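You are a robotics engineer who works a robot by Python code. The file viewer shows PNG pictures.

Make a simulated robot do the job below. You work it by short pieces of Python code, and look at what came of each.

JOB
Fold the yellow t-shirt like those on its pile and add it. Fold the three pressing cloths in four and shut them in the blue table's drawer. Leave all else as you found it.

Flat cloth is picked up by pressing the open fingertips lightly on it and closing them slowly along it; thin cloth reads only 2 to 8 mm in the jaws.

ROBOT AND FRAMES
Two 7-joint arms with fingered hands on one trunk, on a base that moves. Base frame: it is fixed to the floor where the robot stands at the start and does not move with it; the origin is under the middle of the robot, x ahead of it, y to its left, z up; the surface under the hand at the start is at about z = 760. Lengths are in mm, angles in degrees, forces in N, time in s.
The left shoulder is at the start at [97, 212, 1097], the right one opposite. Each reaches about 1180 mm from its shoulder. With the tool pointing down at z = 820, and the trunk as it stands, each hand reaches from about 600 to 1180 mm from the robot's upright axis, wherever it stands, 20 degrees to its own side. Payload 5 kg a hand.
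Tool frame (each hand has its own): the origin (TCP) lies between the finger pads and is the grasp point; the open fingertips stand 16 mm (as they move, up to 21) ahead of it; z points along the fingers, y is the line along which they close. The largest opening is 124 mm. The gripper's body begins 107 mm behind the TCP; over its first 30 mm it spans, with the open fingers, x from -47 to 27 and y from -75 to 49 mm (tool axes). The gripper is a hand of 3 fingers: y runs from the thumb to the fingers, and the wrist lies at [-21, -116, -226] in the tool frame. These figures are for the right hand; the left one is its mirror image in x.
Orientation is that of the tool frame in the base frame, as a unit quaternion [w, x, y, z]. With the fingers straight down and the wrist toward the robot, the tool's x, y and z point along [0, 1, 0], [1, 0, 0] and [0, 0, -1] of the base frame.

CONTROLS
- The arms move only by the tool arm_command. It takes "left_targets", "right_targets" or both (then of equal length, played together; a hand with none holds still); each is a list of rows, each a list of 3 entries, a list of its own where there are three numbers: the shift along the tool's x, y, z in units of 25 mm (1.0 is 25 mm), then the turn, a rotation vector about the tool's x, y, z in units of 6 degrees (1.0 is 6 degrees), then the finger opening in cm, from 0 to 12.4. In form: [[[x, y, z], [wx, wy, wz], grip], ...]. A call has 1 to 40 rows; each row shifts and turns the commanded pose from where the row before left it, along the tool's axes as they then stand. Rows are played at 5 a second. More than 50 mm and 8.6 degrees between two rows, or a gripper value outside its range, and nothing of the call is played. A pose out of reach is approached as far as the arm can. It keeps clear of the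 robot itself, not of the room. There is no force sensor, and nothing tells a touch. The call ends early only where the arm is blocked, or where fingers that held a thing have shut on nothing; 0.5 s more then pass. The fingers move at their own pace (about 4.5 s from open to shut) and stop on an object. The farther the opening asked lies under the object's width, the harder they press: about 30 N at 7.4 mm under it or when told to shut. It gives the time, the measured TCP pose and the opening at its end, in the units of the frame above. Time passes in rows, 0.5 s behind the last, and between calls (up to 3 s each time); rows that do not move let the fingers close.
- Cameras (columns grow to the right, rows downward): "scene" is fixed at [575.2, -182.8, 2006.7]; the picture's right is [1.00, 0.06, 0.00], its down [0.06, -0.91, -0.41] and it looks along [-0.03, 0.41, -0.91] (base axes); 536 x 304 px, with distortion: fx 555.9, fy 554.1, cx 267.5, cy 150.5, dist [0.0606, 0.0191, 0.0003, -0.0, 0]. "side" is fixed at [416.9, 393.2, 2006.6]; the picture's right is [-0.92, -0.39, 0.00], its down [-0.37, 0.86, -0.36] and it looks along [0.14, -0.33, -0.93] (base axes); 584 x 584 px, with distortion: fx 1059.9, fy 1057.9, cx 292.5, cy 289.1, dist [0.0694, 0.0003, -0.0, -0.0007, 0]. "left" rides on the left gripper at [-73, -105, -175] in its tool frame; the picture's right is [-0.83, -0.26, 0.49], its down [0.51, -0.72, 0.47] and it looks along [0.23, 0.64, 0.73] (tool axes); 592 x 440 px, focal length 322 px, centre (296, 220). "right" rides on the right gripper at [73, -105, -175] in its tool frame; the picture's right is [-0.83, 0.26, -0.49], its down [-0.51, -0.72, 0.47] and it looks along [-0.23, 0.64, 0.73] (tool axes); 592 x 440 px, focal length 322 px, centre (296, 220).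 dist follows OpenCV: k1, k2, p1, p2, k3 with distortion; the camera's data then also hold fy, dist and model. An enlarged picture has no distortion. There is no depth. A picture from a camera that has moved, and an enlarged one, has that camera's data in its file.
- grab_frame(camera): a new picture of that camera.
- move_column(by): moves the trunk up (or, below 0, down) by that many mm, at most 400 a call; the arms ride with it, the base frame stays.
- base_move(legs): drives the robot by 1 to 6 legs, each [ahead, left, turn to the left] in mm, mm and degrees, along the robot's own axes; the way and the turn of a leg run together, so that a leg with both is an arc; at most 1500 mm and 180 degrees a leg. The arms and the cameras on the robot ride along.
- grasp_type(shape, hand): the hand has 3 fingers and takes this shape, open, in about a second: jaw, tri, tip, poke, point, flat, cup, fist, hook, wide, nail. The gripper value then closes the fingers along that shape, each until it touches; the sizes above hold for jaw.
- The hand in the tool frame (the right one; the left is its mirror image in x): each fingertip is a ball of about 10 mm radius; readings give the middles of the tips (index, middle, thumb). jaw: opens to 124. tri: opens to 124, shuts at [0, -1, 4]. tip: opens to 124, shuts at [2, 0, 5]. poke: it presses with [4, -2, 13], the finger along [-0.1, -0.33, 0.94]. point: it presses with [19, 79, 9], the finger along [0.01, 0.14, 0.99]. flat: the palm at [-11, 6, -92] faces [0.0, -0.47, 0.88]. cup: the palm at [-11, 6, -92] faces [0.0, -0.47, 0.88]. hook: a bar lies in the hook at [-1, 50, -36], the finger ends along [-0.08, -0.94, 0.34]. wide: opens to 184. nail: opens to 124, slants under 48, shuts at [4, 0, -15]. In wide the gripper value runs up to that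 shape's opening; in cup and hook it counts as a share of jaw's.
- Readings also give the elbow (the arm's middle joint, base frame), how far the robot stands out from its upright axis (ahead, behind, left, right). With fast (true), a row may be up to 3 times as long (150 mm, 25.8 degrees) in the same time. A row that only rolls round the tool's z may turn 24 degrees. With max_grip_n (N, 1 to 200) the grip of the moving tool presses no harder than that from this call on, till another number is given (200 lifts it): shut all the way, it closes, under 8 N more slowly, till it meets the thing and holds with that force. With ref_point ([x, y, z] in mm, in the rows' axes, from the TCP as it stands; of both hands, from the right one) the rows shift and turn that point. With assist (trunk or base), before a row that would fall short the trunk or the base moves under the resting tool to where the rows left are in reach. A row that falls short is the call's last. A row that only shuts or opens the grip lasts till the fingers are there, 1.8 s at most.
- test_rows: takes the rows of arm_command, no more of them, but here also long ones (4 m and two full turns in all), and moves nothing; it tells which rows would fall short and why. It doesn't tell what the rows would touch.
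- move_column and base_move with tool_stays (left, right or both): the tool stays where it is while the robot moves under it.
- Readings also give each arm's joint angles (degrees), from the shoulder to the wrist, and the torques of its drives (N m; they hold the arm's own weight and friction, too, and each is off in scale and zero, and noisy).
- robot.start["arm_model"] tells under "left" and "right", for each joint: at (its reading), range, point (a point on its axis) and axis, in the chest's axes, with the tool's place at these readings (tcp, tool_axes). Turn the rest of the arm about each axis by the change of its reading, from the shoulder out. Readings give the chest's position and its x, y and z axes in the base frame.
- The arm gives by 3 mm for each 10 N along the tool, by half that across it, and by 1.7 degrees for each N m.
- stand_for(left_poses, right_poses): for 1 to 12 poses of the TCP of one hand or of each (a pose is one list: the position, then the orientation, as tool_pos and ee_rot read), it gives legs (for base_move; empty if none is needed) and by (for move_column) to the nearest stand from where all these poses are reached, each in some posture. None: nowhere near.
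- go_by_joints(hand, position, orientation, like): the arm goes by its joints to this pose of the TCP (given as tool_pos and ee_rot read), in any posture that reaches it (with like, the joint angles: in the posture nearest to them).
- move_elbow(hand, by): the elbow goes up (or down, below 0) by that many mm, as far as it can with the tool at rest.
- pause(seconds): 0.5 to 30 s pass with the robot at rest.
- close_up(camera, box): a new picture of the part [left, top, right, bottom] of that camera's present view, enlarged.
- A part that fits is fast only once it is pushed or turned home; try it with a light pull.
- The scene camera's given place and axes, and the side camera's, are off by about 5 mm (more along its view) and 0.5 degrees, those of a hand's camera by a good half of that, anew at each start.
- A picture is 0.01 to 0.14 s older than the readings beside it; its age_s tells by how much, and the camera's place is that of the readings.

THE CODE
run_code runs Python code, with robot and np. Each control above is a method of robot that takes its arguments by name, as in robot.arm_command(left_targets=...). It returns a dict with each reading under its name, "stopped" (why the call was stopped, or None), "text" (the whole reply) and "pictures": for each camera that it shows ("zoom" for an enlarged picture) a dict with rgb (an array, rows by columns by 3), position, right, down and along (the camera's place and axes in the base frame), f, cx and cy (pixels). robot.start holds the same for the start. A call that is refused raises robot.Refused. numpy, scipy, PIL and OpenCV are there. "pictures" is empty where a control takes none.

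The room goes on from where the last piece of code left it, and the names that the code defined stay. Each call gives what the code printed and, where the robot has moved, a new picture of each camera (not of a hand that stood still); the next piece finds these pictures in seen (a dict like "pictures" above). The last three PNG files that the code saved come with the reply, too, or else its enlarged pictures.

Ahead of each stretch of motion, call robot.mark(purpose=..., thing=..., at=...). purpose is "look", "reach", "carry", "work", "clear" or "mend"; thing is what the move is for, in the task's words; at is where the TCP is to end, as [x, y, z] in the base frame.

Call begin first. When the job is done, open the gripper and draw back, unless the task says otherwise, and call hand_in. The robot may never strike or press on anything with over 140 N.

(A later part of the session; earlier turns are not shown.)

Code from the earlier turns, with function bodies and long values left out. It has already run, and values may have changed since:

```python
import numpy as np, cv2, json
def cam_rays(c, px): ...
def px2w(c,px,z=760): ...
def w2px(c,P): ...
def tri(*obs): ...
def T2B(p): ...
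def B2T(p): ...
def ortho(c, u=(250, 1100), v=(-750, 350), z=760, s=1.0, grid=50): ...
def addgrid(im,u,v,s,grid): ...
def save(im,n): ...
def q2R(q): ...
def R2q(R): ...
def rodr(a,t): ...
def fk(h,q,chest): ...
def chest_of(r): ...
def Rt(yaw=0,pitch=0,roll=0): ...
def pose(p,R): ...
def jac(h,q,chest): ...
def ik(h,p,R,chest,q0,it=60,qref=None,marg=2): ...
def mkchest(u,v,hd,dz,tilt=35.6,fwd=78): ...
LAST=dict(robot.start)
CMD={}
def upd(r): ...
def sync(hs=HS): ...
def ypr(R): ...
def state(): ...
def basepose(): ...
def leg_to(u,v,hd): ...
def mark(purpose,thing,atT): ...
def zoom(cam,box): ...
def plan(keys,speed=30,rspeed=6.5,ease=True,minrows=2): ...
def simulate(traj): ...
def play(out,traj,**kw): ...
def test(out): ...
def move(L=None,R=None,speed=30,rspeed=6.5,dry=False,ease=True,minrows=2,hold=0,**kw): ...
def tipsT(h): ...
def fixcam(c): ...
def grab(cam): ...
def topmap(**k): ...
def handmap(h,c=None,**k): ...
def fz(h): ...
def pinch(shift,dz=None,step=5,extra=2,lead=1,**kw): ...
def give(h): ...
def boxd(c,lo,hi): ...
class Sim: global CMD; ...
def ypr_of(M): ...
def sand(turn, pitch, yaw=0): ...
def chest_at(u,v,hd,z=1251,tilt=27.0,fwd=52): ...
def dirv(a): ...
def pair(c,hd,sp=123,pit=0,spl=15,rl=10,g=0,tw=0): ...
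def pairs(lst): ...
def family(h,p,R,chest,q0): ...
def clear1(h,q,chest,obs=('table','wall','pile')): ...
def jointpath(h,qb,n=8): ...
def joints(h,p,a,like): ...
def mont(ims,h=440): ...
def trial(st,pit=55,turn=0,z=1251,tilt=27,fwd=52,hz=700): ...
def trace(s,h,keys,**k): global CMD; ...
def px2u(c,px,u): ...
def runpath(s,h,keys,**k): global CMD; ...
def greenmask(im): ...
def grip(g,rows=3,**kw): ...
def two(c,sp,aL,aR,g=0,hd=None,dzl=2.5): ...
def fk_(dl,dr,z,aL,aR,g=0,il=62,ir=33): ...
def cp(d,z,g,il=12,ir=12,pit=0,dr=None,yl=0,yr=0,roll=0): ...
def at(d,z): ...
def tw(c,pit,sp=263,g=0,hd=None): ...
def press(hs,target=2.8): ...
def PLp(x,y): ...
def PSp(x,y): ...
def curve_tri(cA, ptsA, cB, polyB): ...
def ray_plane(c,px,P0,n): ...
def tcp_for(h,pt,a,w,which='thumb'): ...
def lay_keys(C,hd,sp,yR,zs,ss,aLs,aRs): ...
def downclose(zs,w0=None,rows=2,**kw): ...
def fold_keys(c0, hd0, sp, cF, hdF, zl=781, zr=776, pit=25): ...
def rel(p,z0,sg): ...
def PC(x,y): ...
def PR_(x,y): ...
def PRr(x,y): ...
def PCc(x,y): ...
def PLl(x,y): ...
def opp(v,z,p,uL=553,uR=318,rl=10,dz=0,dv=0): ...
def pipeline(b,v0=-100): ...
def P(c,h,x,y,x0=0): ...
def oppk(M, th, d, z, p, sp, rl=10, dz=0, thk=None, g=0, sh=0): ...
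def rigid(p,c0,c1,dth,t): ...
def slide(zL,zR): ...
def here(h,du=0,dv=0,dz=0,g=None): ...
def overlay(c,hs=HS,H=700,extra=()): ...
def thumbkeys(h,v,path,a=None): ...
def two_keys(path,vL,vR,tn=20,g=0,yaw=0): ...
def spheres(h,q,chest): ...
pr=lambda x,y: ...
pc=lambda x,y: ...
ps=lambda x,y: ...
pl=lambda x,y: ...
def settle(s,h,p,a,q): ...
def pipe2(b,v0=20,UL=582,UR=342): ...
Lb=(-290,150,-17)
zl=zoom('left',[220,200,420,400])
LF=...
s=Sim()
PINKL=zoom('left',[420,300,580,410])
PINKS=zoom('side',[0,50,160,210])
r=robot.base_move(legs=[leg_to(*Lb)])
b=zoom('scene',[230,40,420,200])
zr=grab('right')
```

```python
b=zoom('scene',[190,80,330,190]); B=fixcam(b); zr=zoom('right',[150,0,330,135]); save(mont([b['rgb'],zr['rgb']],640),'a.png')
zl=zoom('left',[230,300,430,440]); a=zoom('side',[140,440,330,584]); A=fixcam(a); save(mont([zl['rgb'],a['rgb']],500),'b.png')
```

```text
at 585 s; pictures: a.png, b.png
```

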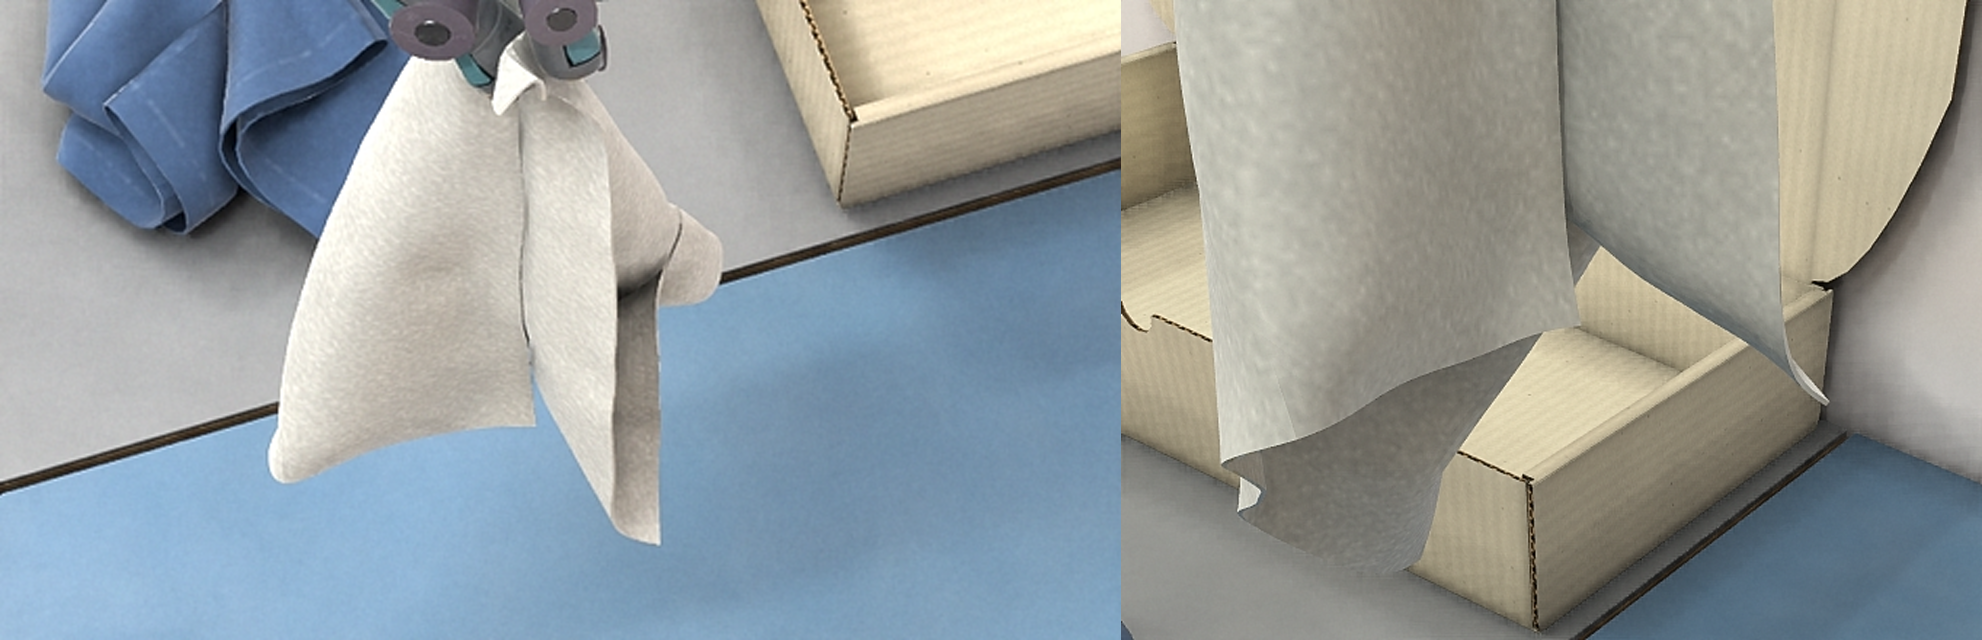

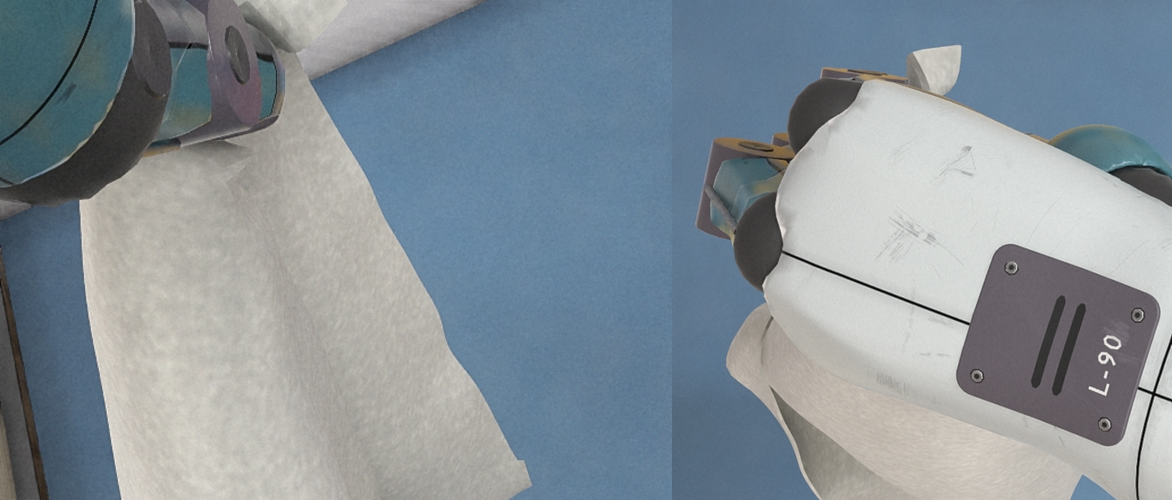

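```python
ims=[]
for i in range(4):
    b=zoom('scene',[190,80,330,190]); ims.append(b['rgb'][:,int(b['rgb'].shape[1]*0.2):int(b['rgb'].shape[1]*0.7)])
save(mont(ims,500),'a.png')
```

```text
at 585 s; pictures: a.png
```

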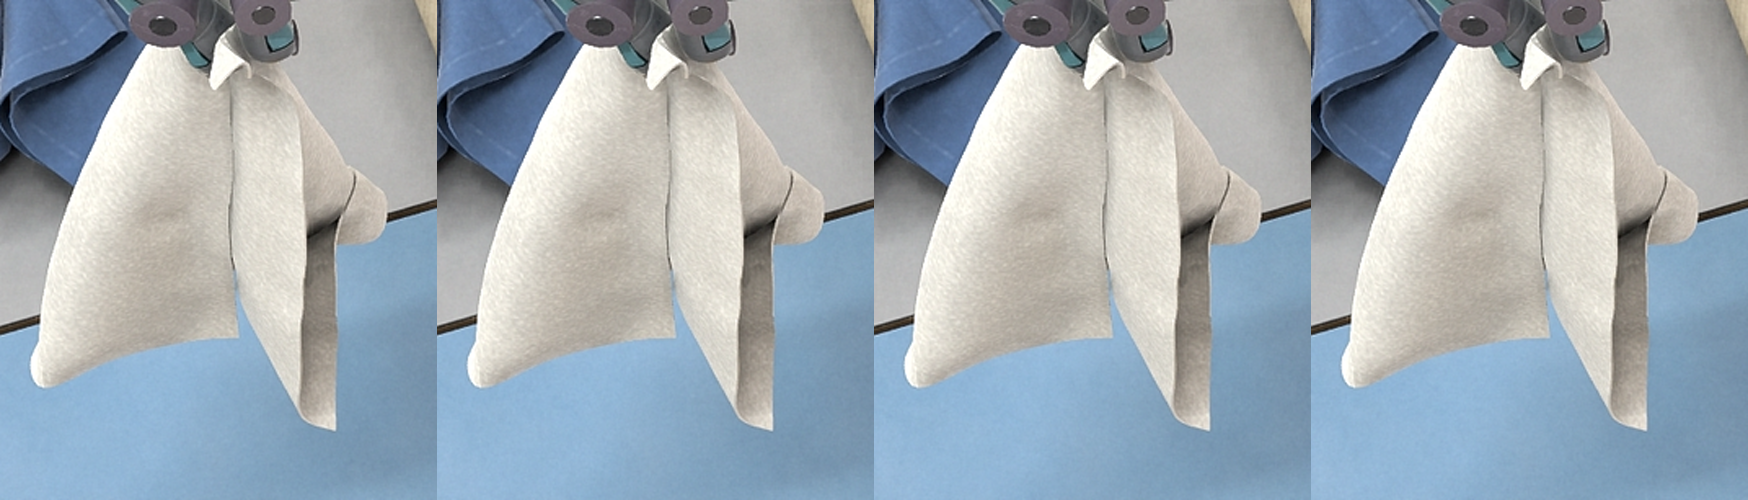

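```python
B=fixcam(b); w1=int(b['rgb'].shape[1]*640/b['rgb'].shape[0])
pc=lambda x,y:(B,P(b,640,x,y)); pr=lambda x,y:(zr,P(zr,640,x,y,w1))
for n,o in [('near',[pc(535,427),pr(1579,324)]),('far',[pc(660,545),pr(1828,403)]),('nearfold',[pc(272,470),pr(1222,463)])]:
    X,e=tri(*o); print(n,B2T(X),e)
def ct(ptsR,polyB): 
    for x in curve_tri(zr,[P(zr,640,*p,w1) for p in ptsR],B,[P(b,640,*p) for p in polyB]): print('   ',x)
print('near lower'); ct([(1540,333),(1480,348),(1430,370),(1340,417)],[(535,427),(450,429),(400,440),(340,462),(290,482)])
print('near upper'); ct([(1570,260),(1562,150),(1556,10)],[(535,427),(530,345),(522,300),(522,200),(518,110)])
print('far lower'); ct([(1790,365),(1740,333),(1660,290),(1600,245)],[(660,545),(615,525),(580,460),(535,370)])
print('far upper'); ct([(1785,320),(1780,200),(1775,20)],[(660,545),(660,400),(660,290),(680,215)])
print('far upper alt'); ct([(1785,320),(1780,200),(1775,20)],[(612,520),(617,400),(615,290),(607,130)])
```

```text
near [ 586.7   38.5 1028.7] [2.4, 2.4]
far [ 614.2  -10.8 1017.2] [3.1, 3.1]
nearfold [ 498.5   54.2 1026.4] [0.4, 0.4]
near lower
    (array([ 582.3,   43.2, 1025.7]), [0.0, 0.0])
    (array([ 566.4,   47.3, 1026.8]), [0.1, 0.1])
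    (array([ 554.3,   50.8, 1025.1]), [0.1, 0.1])
    (array([ 525.9,   50.1, 1026.2]), [0.0, 0.0])
near upper
    (array([ 584.2,   35.6, 1043.2]), [0.1, 0.1])
    (array([ 584.5,   37.1, 1064.4]), [0.1, 0.1])
    (array([ 584.5,   37.6, 1089. ]), [0.1, 0.1])
far lower
    (array([ 608.1,   -6.8, 1025.5]), [0.1, 0.1])
    (array([ 598.8,    1. , 1033.5]), [0.2, 0.2])
    (array([ 595.2,   20. , 1038.1]), [0.0, 0.0])
    (array([ 592.4,   34. , 1044.3]), [0.1, 0.1])
far upper
    (array([ 616. ,    0.3, 1030.8]), [0.3, 0.3])
    (array([ 616.8,    4.2, 1055. ]), [0.1, 0.1])
    (array([ 617.8,    8.9, 1087.4]), [0.1, 0.1])
far upper alt
    (array([ 599.1,   -6.3, 1040. ]), [3.1, 3.1])
    (array([ 597.1,   -7.3, 1063.8]), [0.2, 0.2])
    (array([ 599.4,   -2.1, 1093.6]), [0.1, 0.1])
at 585 s; pictures: none, as the robot has not moved
```

```python
b2_=zoom('scene',[235,115,325,180]); zr2=zoom('right',[240,30,330,100]); save(mont([b2_['rgb'],zr2['rgb']],640),'a.png')
a=zoom('side',[145,505,245,584]); zl=zoom('left',[320,380,410,440]); save(mont([a['rgb'],zl['rgb']],560),'b.png')
print([B2T(px2w(zr,[P(zr,640,1400,572,w1)],z))[0].round() for z in (1000,980,960,940,900)],B2T(zr['position']))
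```

```text
[array([ 520.,   34., 1000.]), array([542.,  55., 980.]), array([564.,  77., 960.]), array([586.,  99., 940.]), array([629., 142., 900.])] [ 314.4 -172.5 1189.8]
at 585 s; pictures: a.png, b.png
```

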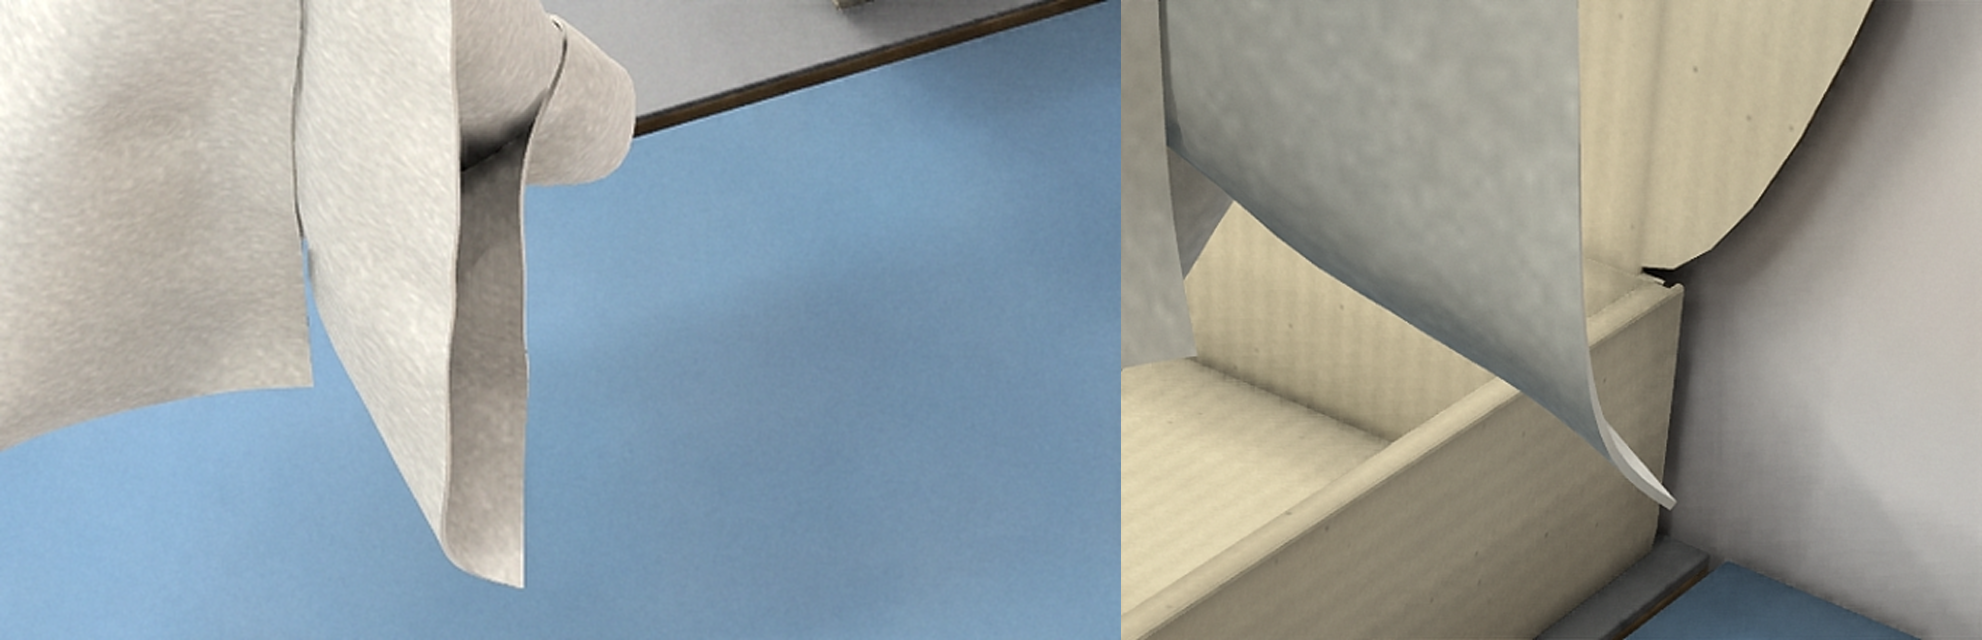

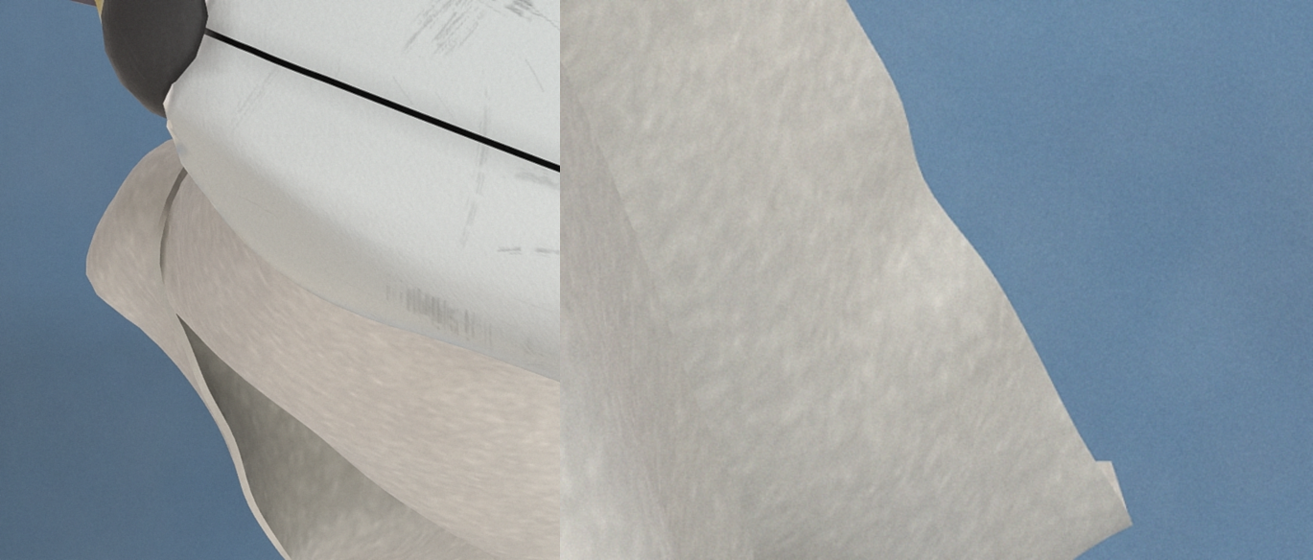

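```python
def fastrows(h,ds):
    R_=CMD[h][1]; g=CMD[h][2]; p=CMD[h][0].copy(); rows=[];tr=[]
    for d in ds:
        d=T2B(d); rows.append([[float(x) for x in R_.T@d/25],[0,0,0],g]); p=p+d; tr.append((p.copy(),R_,g))
    return play({h:rows},{h:tr},fast=True)
mark('work','white pressing cloth',B2T(CMD['left'][0])+[0,-40,0])
fastrows('left',[(0,0,45),(0,0,45),(0,-30,-140),(0,10,120),(0,-25,-135),(0,5,65),(0,0,0),(0,0,0)]); state(); print(np.array(LAST['left_fingertips']))
```

```text
left T [ 592.6    2.7 1269. ] ypr [-16.   21.8 -19.9] err [ 0.2  0.8 -0.2] w 0.0 elb [ 290.6  403.1 1099. ] tipz [1257.5 1250.2 1250.1]
    q [ 93.6  26.9 -31.4  99.8  34.3 -85.6  49.7] tq [47.1  3.6 14.4  5.2 -0.8  1.9  0.1]
right T [ 412.  -136.9 1000. ] ypr [15.7 -0.3 25. ] err [-0.4  0.1  0.3] w 29.7 elb [ -53.9 -473.6 1103. ] tipz [989.6 978.3 985.4]
    q [ 91.2  45.  -60.1  99.6  84.6 -61.2  22.4] tq [42.7  6.5 17.7  3.3  0.5  1.8  0.2]
[[ -3.5   6.1   5.5]
 [ 14.5   1.3   4.9]
 [  1.3 -12.6   4.6]]
at 588 s; pictures: scene, left, side
```

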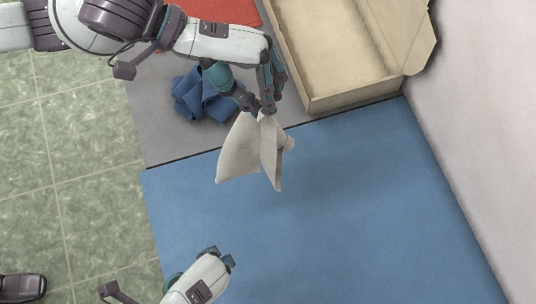

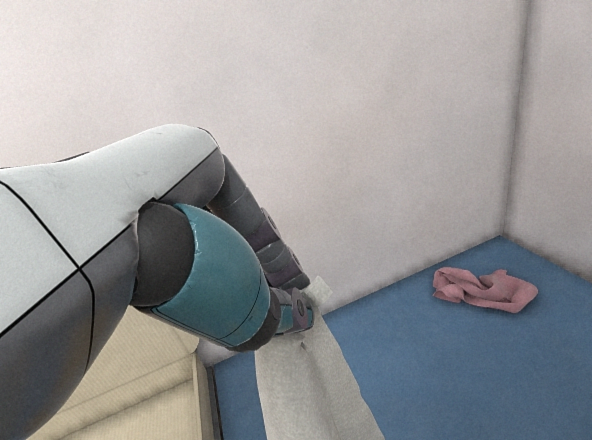

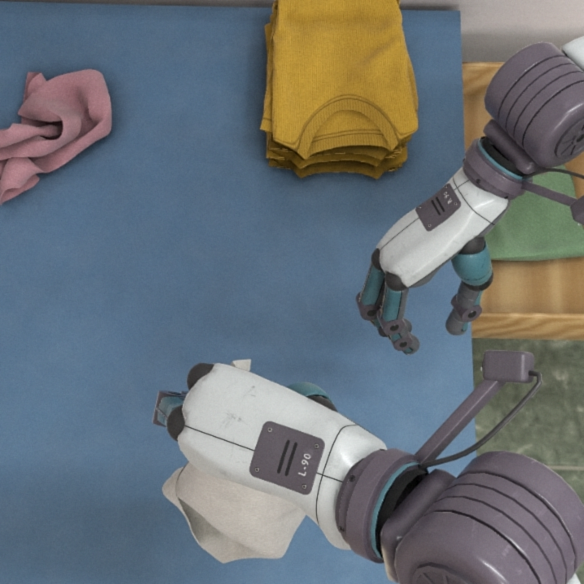

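```python
b=zoom('scene',[225,130,325,200]); B=fixcam(b); zr=zoom('right',[250,20,390,130]); save(mont([b['rgb'],zr['rgb']],640),'a.png')
w1=int(b['rgb'].shape[1]*640/b['rgb'].shape[0]); print(w1)
```

```text
1121
at 590 s; pictures: a.png
```

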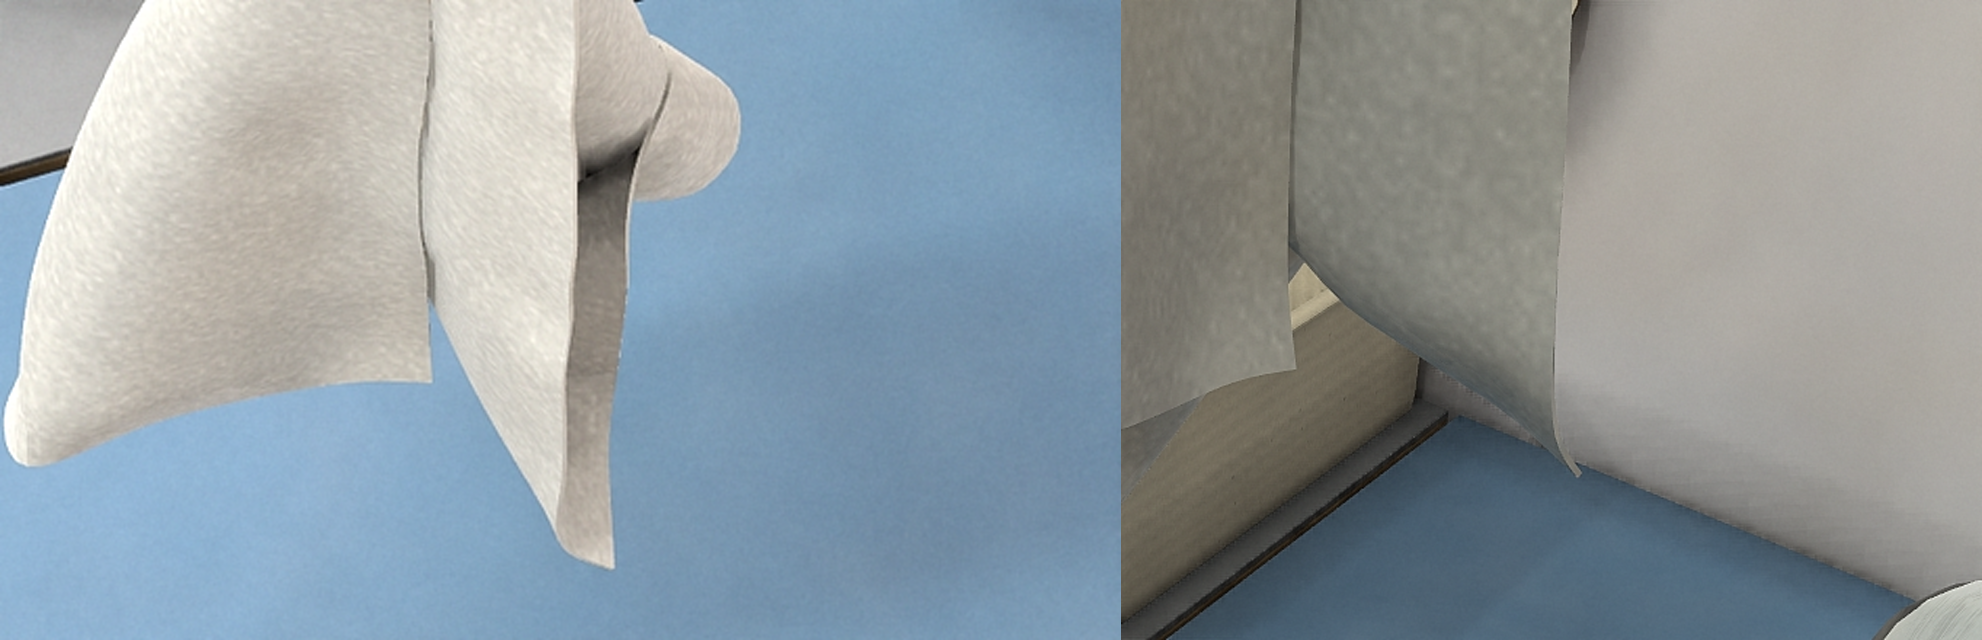

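```python
pc=lambda x,y:(B,P(b,640,x,y)); pr=lambda x,y:(zr,P(zr,640,x,y,w1))
for n,o in [('near',[pc(432,382),pr(1296,368)]),('far',[pc(613,568),pr(1580,475)])]:
    X,e=tri(*o); print(n,B2T(X),e)
print('panel edge'); ct([(1558,440),(1554,380),(1557,280),(1565,150),(1571,10)],[(613,568),(570,552),(562,520),(568,400),(577,200),(574,10)])
print('fold'); ct([(1520,420),(1450,372),(1360,310),(1295,250)],[(562,545),(520,470),(470,385),(432,300),(420,200)])
for p in [(610,480),(618,380),(627,280),(632,190)]: print([B2T(px2w(B,[P(b,640,*p)],z))[0].round() for z in (1020,1040,1060,1080)])
```

```text
near [ 584.6   -0.9 1027. ] [2.8, 2.8]
far [ 608.8  -47.4 1013.8] [3.1, 3.1]
panel edge
    (array([ 607.3,  -45.8, 1019. ]), [0.0, 0.0])
    (array([ 600.3,  -46.3, 1033.1]), [0.1, 0.1])
    (array([ 596.5,  -45.7, 1051.5]), [0.0, 0.0])
    (array([ 596.9,  -43.5, 1070.9]), [0.0, 0.0])
    (array([ 598.2,  -40.6, 1089.5]), [0.0, 0.0])
fold
    (array([ 598.5,  -41. , 1025.1]), [0.9, 0.9])
    (array([ 595.4,  -28.7, 1030.4]), [0.0, 0.0])
    (array([ 591.1,  -12.4, 1037.5]), [0.1, 0.1])
    (array([ 588.2,   -0.4, 1044.9]), [0.0, 0.0])
[array([ 613.,  -28., 1020.]), array([ 610.,  -35., 1040.]), array([ 607.,  -42., 1060.]), array([ 604.,  -49., 1080.])]
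[array([ 622.,   -7., 1020.]), array([ 619.,  -15., 1040.]), array([ 616.,  -22., 1060.]), array([ 613.,  -30., 1080.])]
[array([ 631.,   14., 1020.]), array([ 628.,    6., 1040.]), array([ 624.,   -2., 1060.]), array([ 621.,  -10., 1080.])]
[array([ 639.,   33., 1020.]), array([ 635.,   25., 1040.]), array([ 632.,   17., 1060.]), array([ 628.,    8., 1080.])]
at 590 s; pictures: none, as the robot has not moved
```

```python
aR=(8,0,62)
KR=[([520,-130,1040],(12,0,45),22),([594,-82,1078],aR,22)]
s=Sim(); s.move(R=KR,name='pre'); s.move(R=[([586,-29,1062],aR,22),([586,-29,1036],aR,22)],name='in')
mark('reach','white pressing cloth',[586,-29,1036])
move(R=KR,speed=[30,20]); state(); print(tipsT('right'))
b=zoom('scene',[225,130,345,225]); B=fixcam(b); zr=zoom('right',[190,190,400,400]); save(np.hstack([overlay(B,['right'],640),mont([zr['rgb']],640)]),'a.png')
w1=int(b['rgb'].shape[1]*640/b['rgb'].shape[0]); print(w1)
```

```text
pre 9 rows | 
     right err 0.3 lim (np.float64(46.0), 2) q [ 93.  23. -50.  62. 108. -59.  15.] elb [  76. -350. 1080.]
in 5 rows | 
     right err 0.2 lim (np.float64(45.0), 2) q [ 89.  22. -52.  66. 106. -54.  17.] elb [  71. -337. 1052.]
left T [ 592.8    2.6 1268.8] ypr [-16.   21.8 -19.9] err [ 0.4  0.8 -0.4] w 0.0 elb [ 290.6  403.1 1099. ] tipz [1257.3 1250.  1249.9]
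    q [ 93.6  26.9 -31.4  99.8  34.2 -85.6  49.7] tq [47.7  4.5 14.3  6.  -0.7  1.8  0.1]
right T [ 593.   -81.  1078.7] ypr [ 8.2  0.  62. ] err [-1.   1.   0.7] w 21.9 elb [  75.8 -347.7 1076.8] tipz [1073.5 1052.7 1066.9]
    q [ 92.4  22.4 -48.4  61.6 107.6 -59.6  15.2] tq [53.5  0.9 12.9  7.9  1.3  1.5  0.1]
[[ 611.4  -69.  1083.5]
 [ 613.8  -80.5 1062.7]
 [ 571.   -81.4 1076.9]]
1121
at 593 s; pictures: scene, right, side, a.png
```

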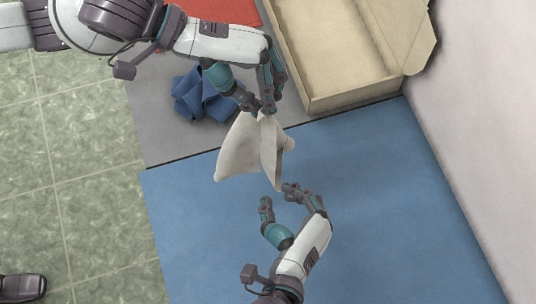

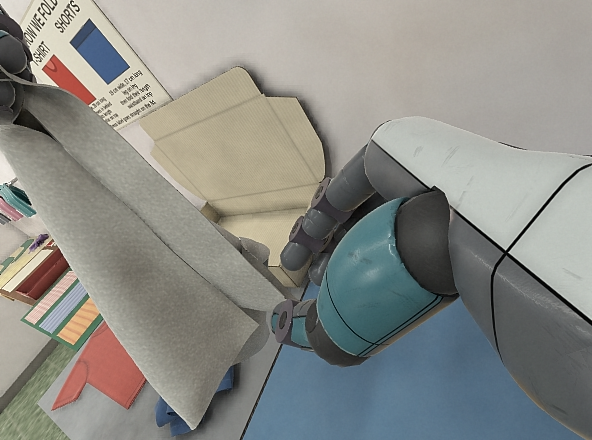

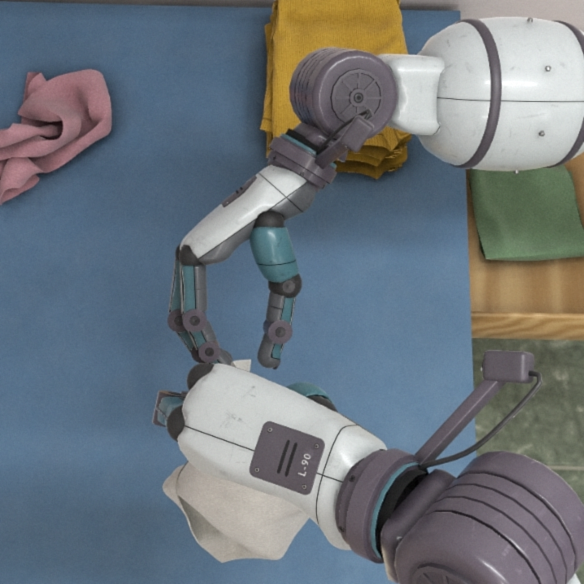

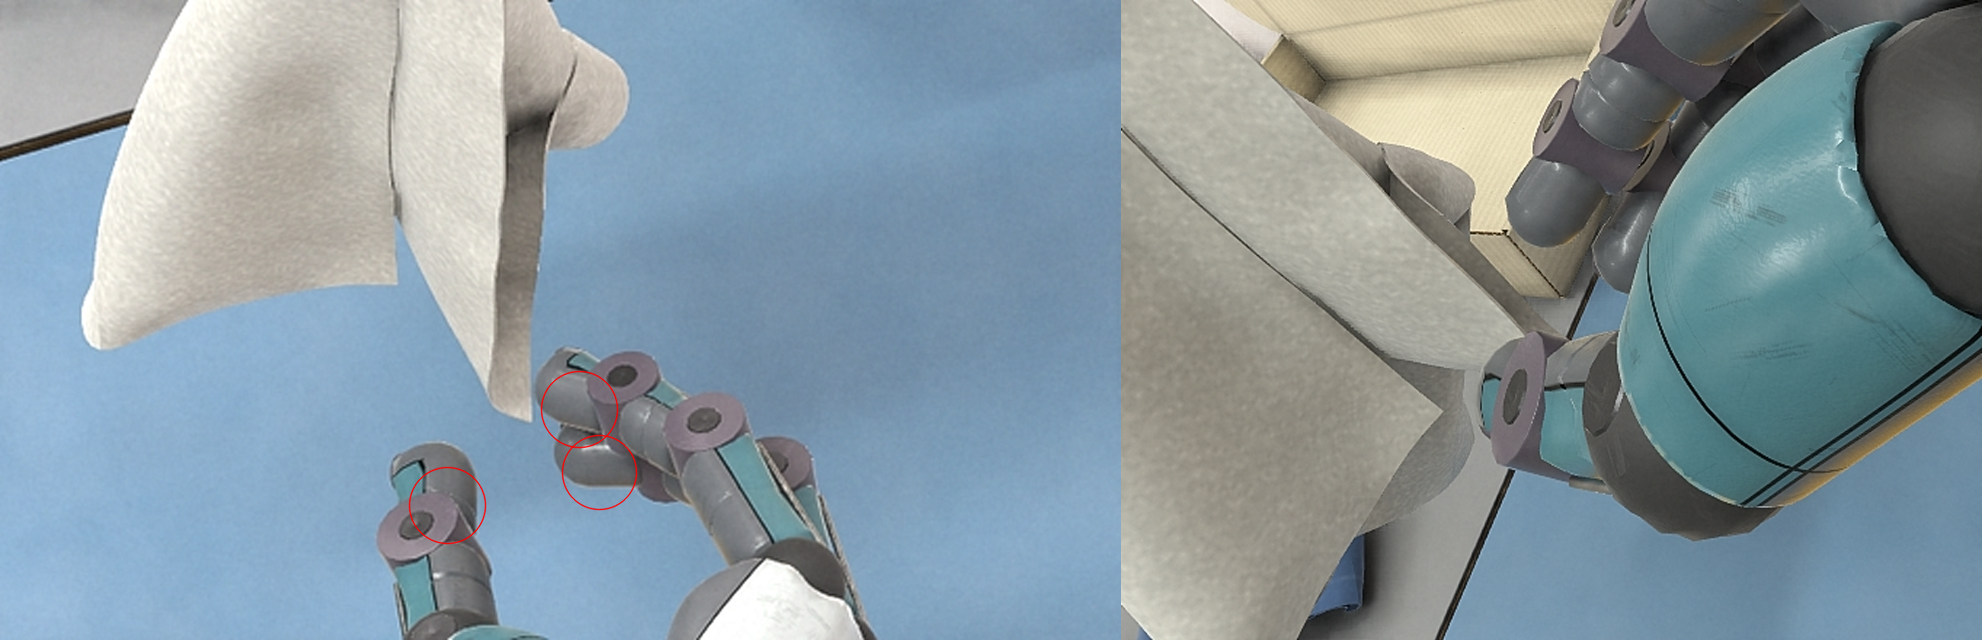

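```python
move(R=[([592,-58,1076],aR,22),([588,-34,1066],aR,22),([587,-31,1042],aR,22)],speed=9); state(); print(tipsT('right'))
b=zoom('scene',[225,130,345,225]); B=fixcam(b); zr=zoom('right',[190,190,400,400]); save(np.hstack([overlay(B,['right'],640),mont([zr['rgb']],640)]),'a.png')
a=zoom('side',[140,370,340,570]); save(mont([a['rgb']],560),'b.png')
```

```text
left T [ 592.9    2.3 1268.8] ypr [-16.   21.8 -19.9] err [ 0.5  0.5 -0.4] w 0.0 elb [ 291.5  402.8 1099.1] tipz [1257.3 1250.  1249.9]
    q [ 93.7  26.9 -31.4  99.8  34.3 -85.6  49.7] tq [47.6  4.7 14.8  4.7 -0.8  1.9  0.3]
right T [ 586.4  -29.9 1042.6] ypr [ 8.2  0.  62. ] err [-0.6  1.1  0.6] w 21.9 elb [  72.6 -336.7 1053. ] tipz [1037.4 1016.6 1030.8]
    q [ 89.6  21.3 -50.8  65.8 105.3 -54.5  17.6] tq [52.5  1.8 13.4  8.6  1.2  1.5 -0. ]
[[ 604.9  -17.9 1047.4]
 [ 607.2  -29.4 1026.6]
 [ 564.4  -30.3 1040.8]]
at 596 s; pictures: scene, right, side, a.png, b.png
```

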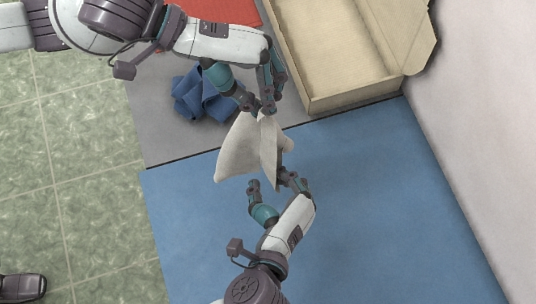

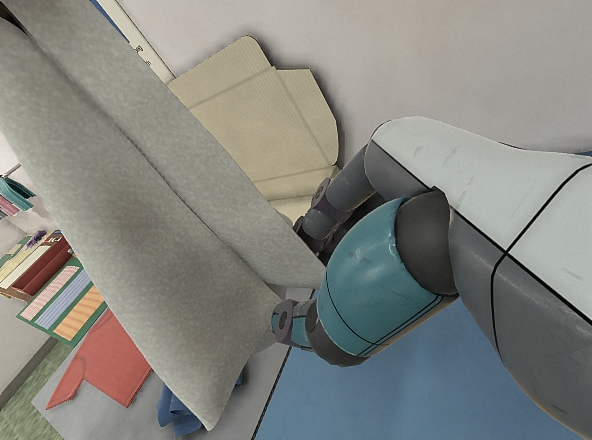

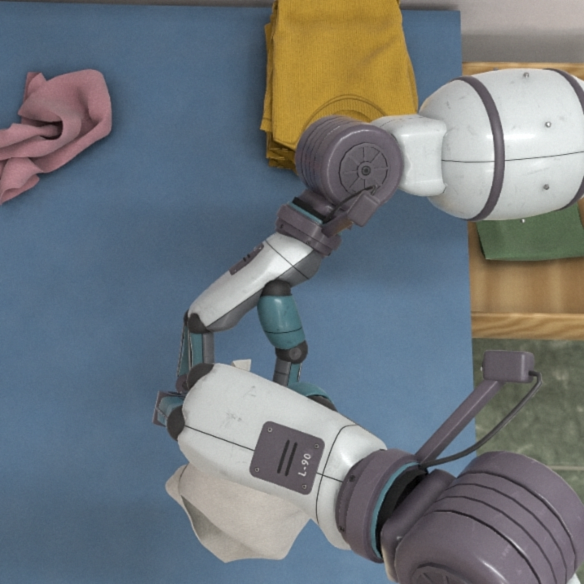

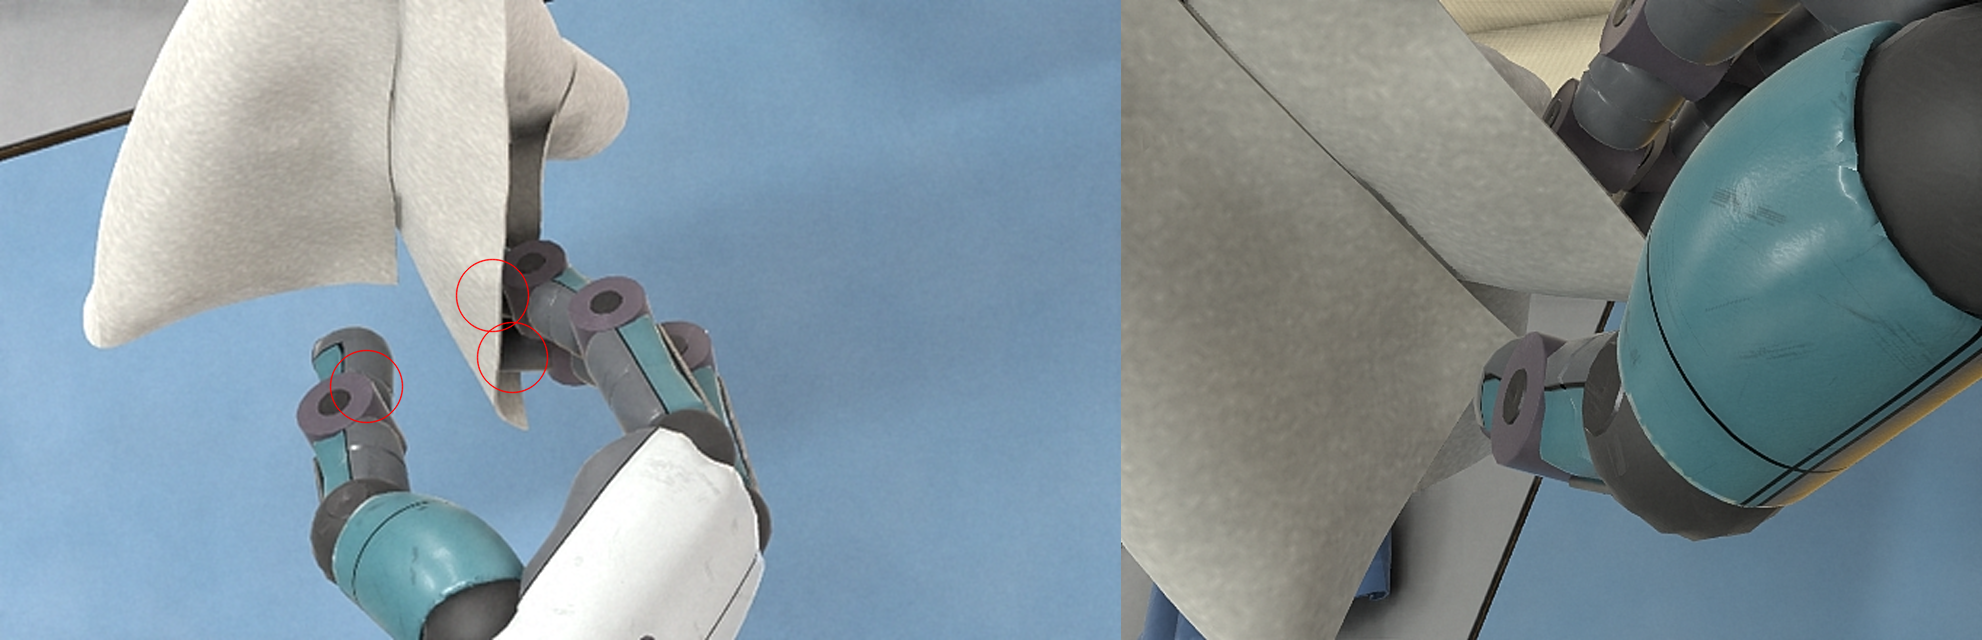

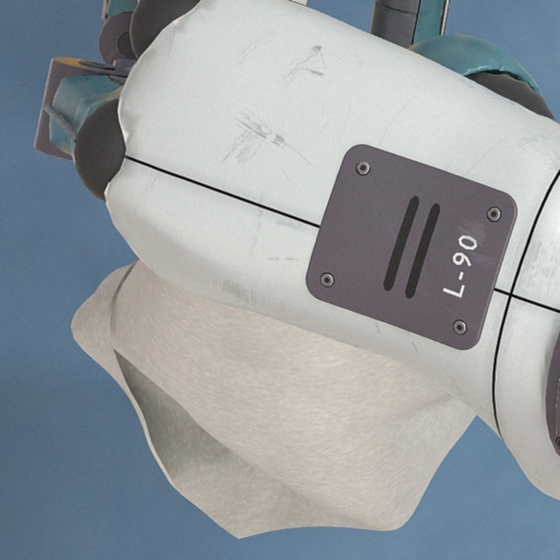

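```python
move(R=[([595,-31,1040],aR,0)],speed=3,hold=3,max_grip_n=20); state(); print(np.array(LAST['right_fingertips']))
b=zoom('scene',[225,130,345,225]); B=fixcam(b); zr=zoom('right',[190,190,400,400]); save(np.hstack([overlay(B,['right'],640),mont([zr['rgb']],640)]),'a.png')
```

```text
left T [ 592.8    2.2 1268.1] ypr [-16.   21.8 -19.9] err [ 0.5  0.3 -1.1] w 0.0 elb [ 291.5  403.  1097.8] tipz [1256.6 1249.3 1249.2]
    q [ 93.7  26.9 -31.4  99.8  34.2 -85.6  49.7] tq [48.4  5.7 14.7  6.4 -0.9  2.2  0.3]
right T [ 594.4  -30.6 1040.5] ypr [ 8.2  0.  62. ] err [-0.6  0.4  0.5] w 0.0 elb [  78.8 -329.6 1054.8] tipz [1040.2 1014.7 1029. ]
    q [ 90.   20.3 -50.5  63.7 105.5 -55.   16.3] tq [53.   1.3 12.7  8.3  1.1  1.1  0.1]
[[ 13.8   1.6   5.4]
 [-15.7   1.1   4.2]
 [  0.3  -9.9   3.8]]
at 599 s; pictures: scene, right, side, a.png
```

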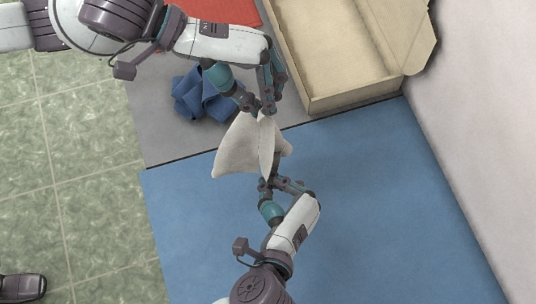

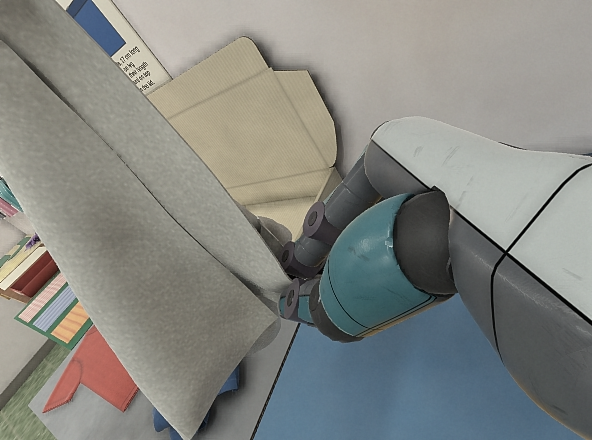

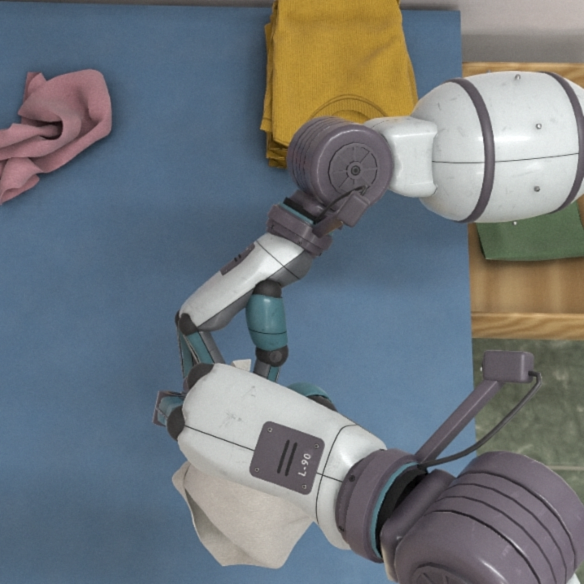

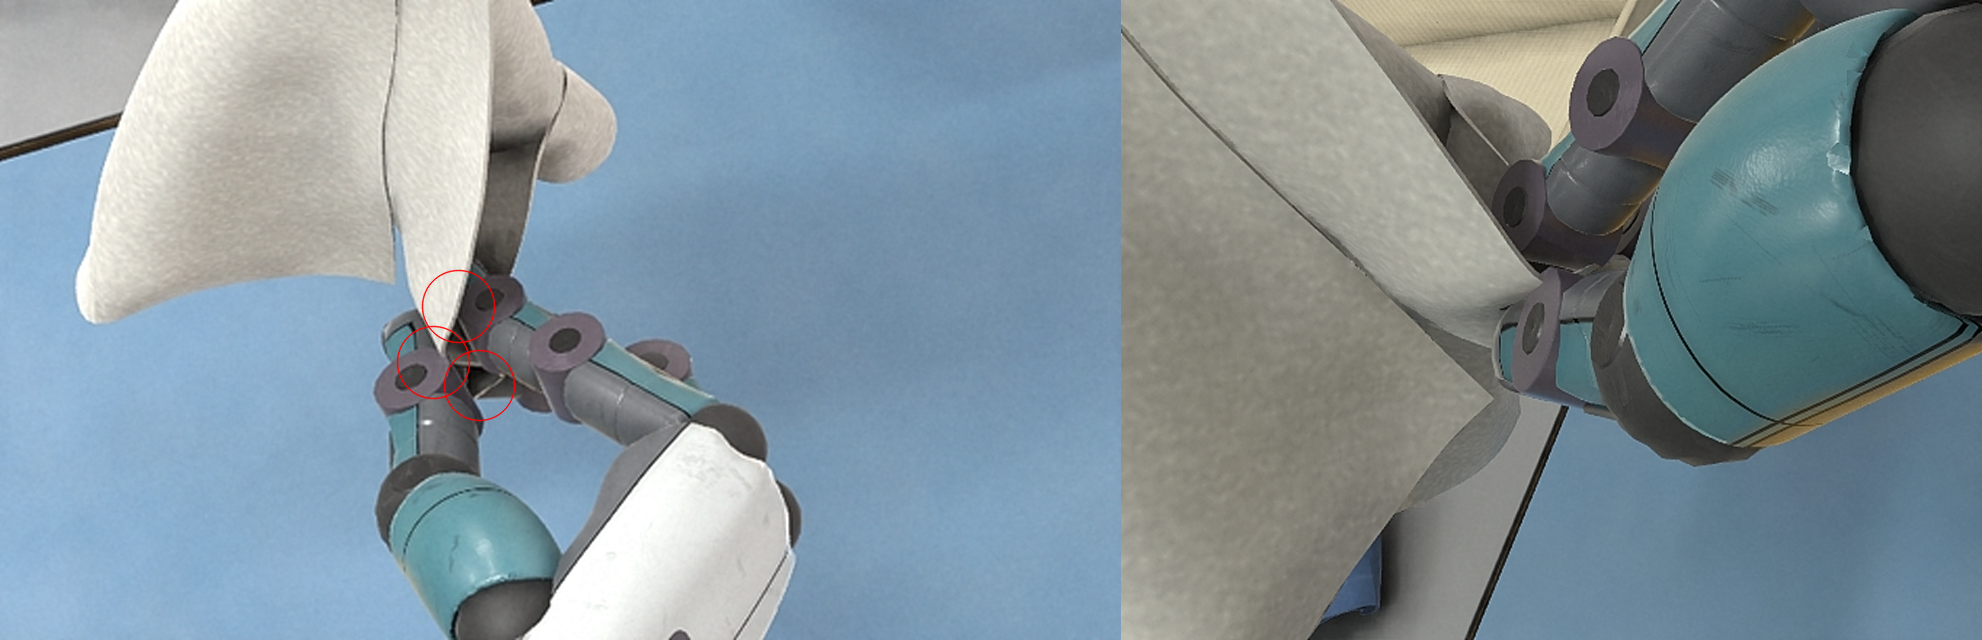

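```python
KL=[([590,65,1235],(-14,15,-28),0),([588,100,1160],(-12,8,-38),0)]
KR=[([592,-90,1085],(6,3,52),0),([588,-122,1180],(2,8,38),0)]
s=Sim(); s.move(L=KL,R=KR,name='open')
mark('work','white pressing cloth',KR[-1][0])
move(L=KL,R=KR,speed=26); state(); print(np.array(LAST['right_fingertips']))
```

```text
open 8 rows | 
     left err 0.1 lim (np.float64(29.0), 6) q [ 77.  34. -17. 101.  52. -80.  50.] elb [ 229.  484. 1009.]
     right err 0.2 lim (np.float64(45.0), 2) q [105.  31. -59.  78.  84. -56.  37.] elb [  55. -410. 1176.]
left T [ 587.8   97.7 1159.3] ypr [-12.1   8.2 -38.4] err [-0.2 -2.3 -0.7] w 0.0 elb [ 228.1  484.  1008.1] tipz [1147.9 1135.5 1143.5]
    q [ 76.4  34.  -17.  100.9  52.3 -78.9  49.8] tq [41.8 15.4 16.6  5.9 -1.2  0.5 -0.3]
right T [ 587.6 -117.8 1179. ] ypr [ 1.9  8.1 37.6] err [-0.4  4.2 -1. ] w 0.0 elb [  55.5 -409.6 1177.1] tipz [1169.2 1155.6 1162.6]
    q [105.5  31.4 -59.6  78.5  83.1 -55.9  38. ] tq [54.4  8.8 19.1  0.9 -0.8  1.9 -0. ]
[[  5.4   2.5   4.3]
 [-16.5   1.5   4.5]
 [ -3.2 -10.8   4.2]]
at 602 s; pictures: scene, right, left, side
```

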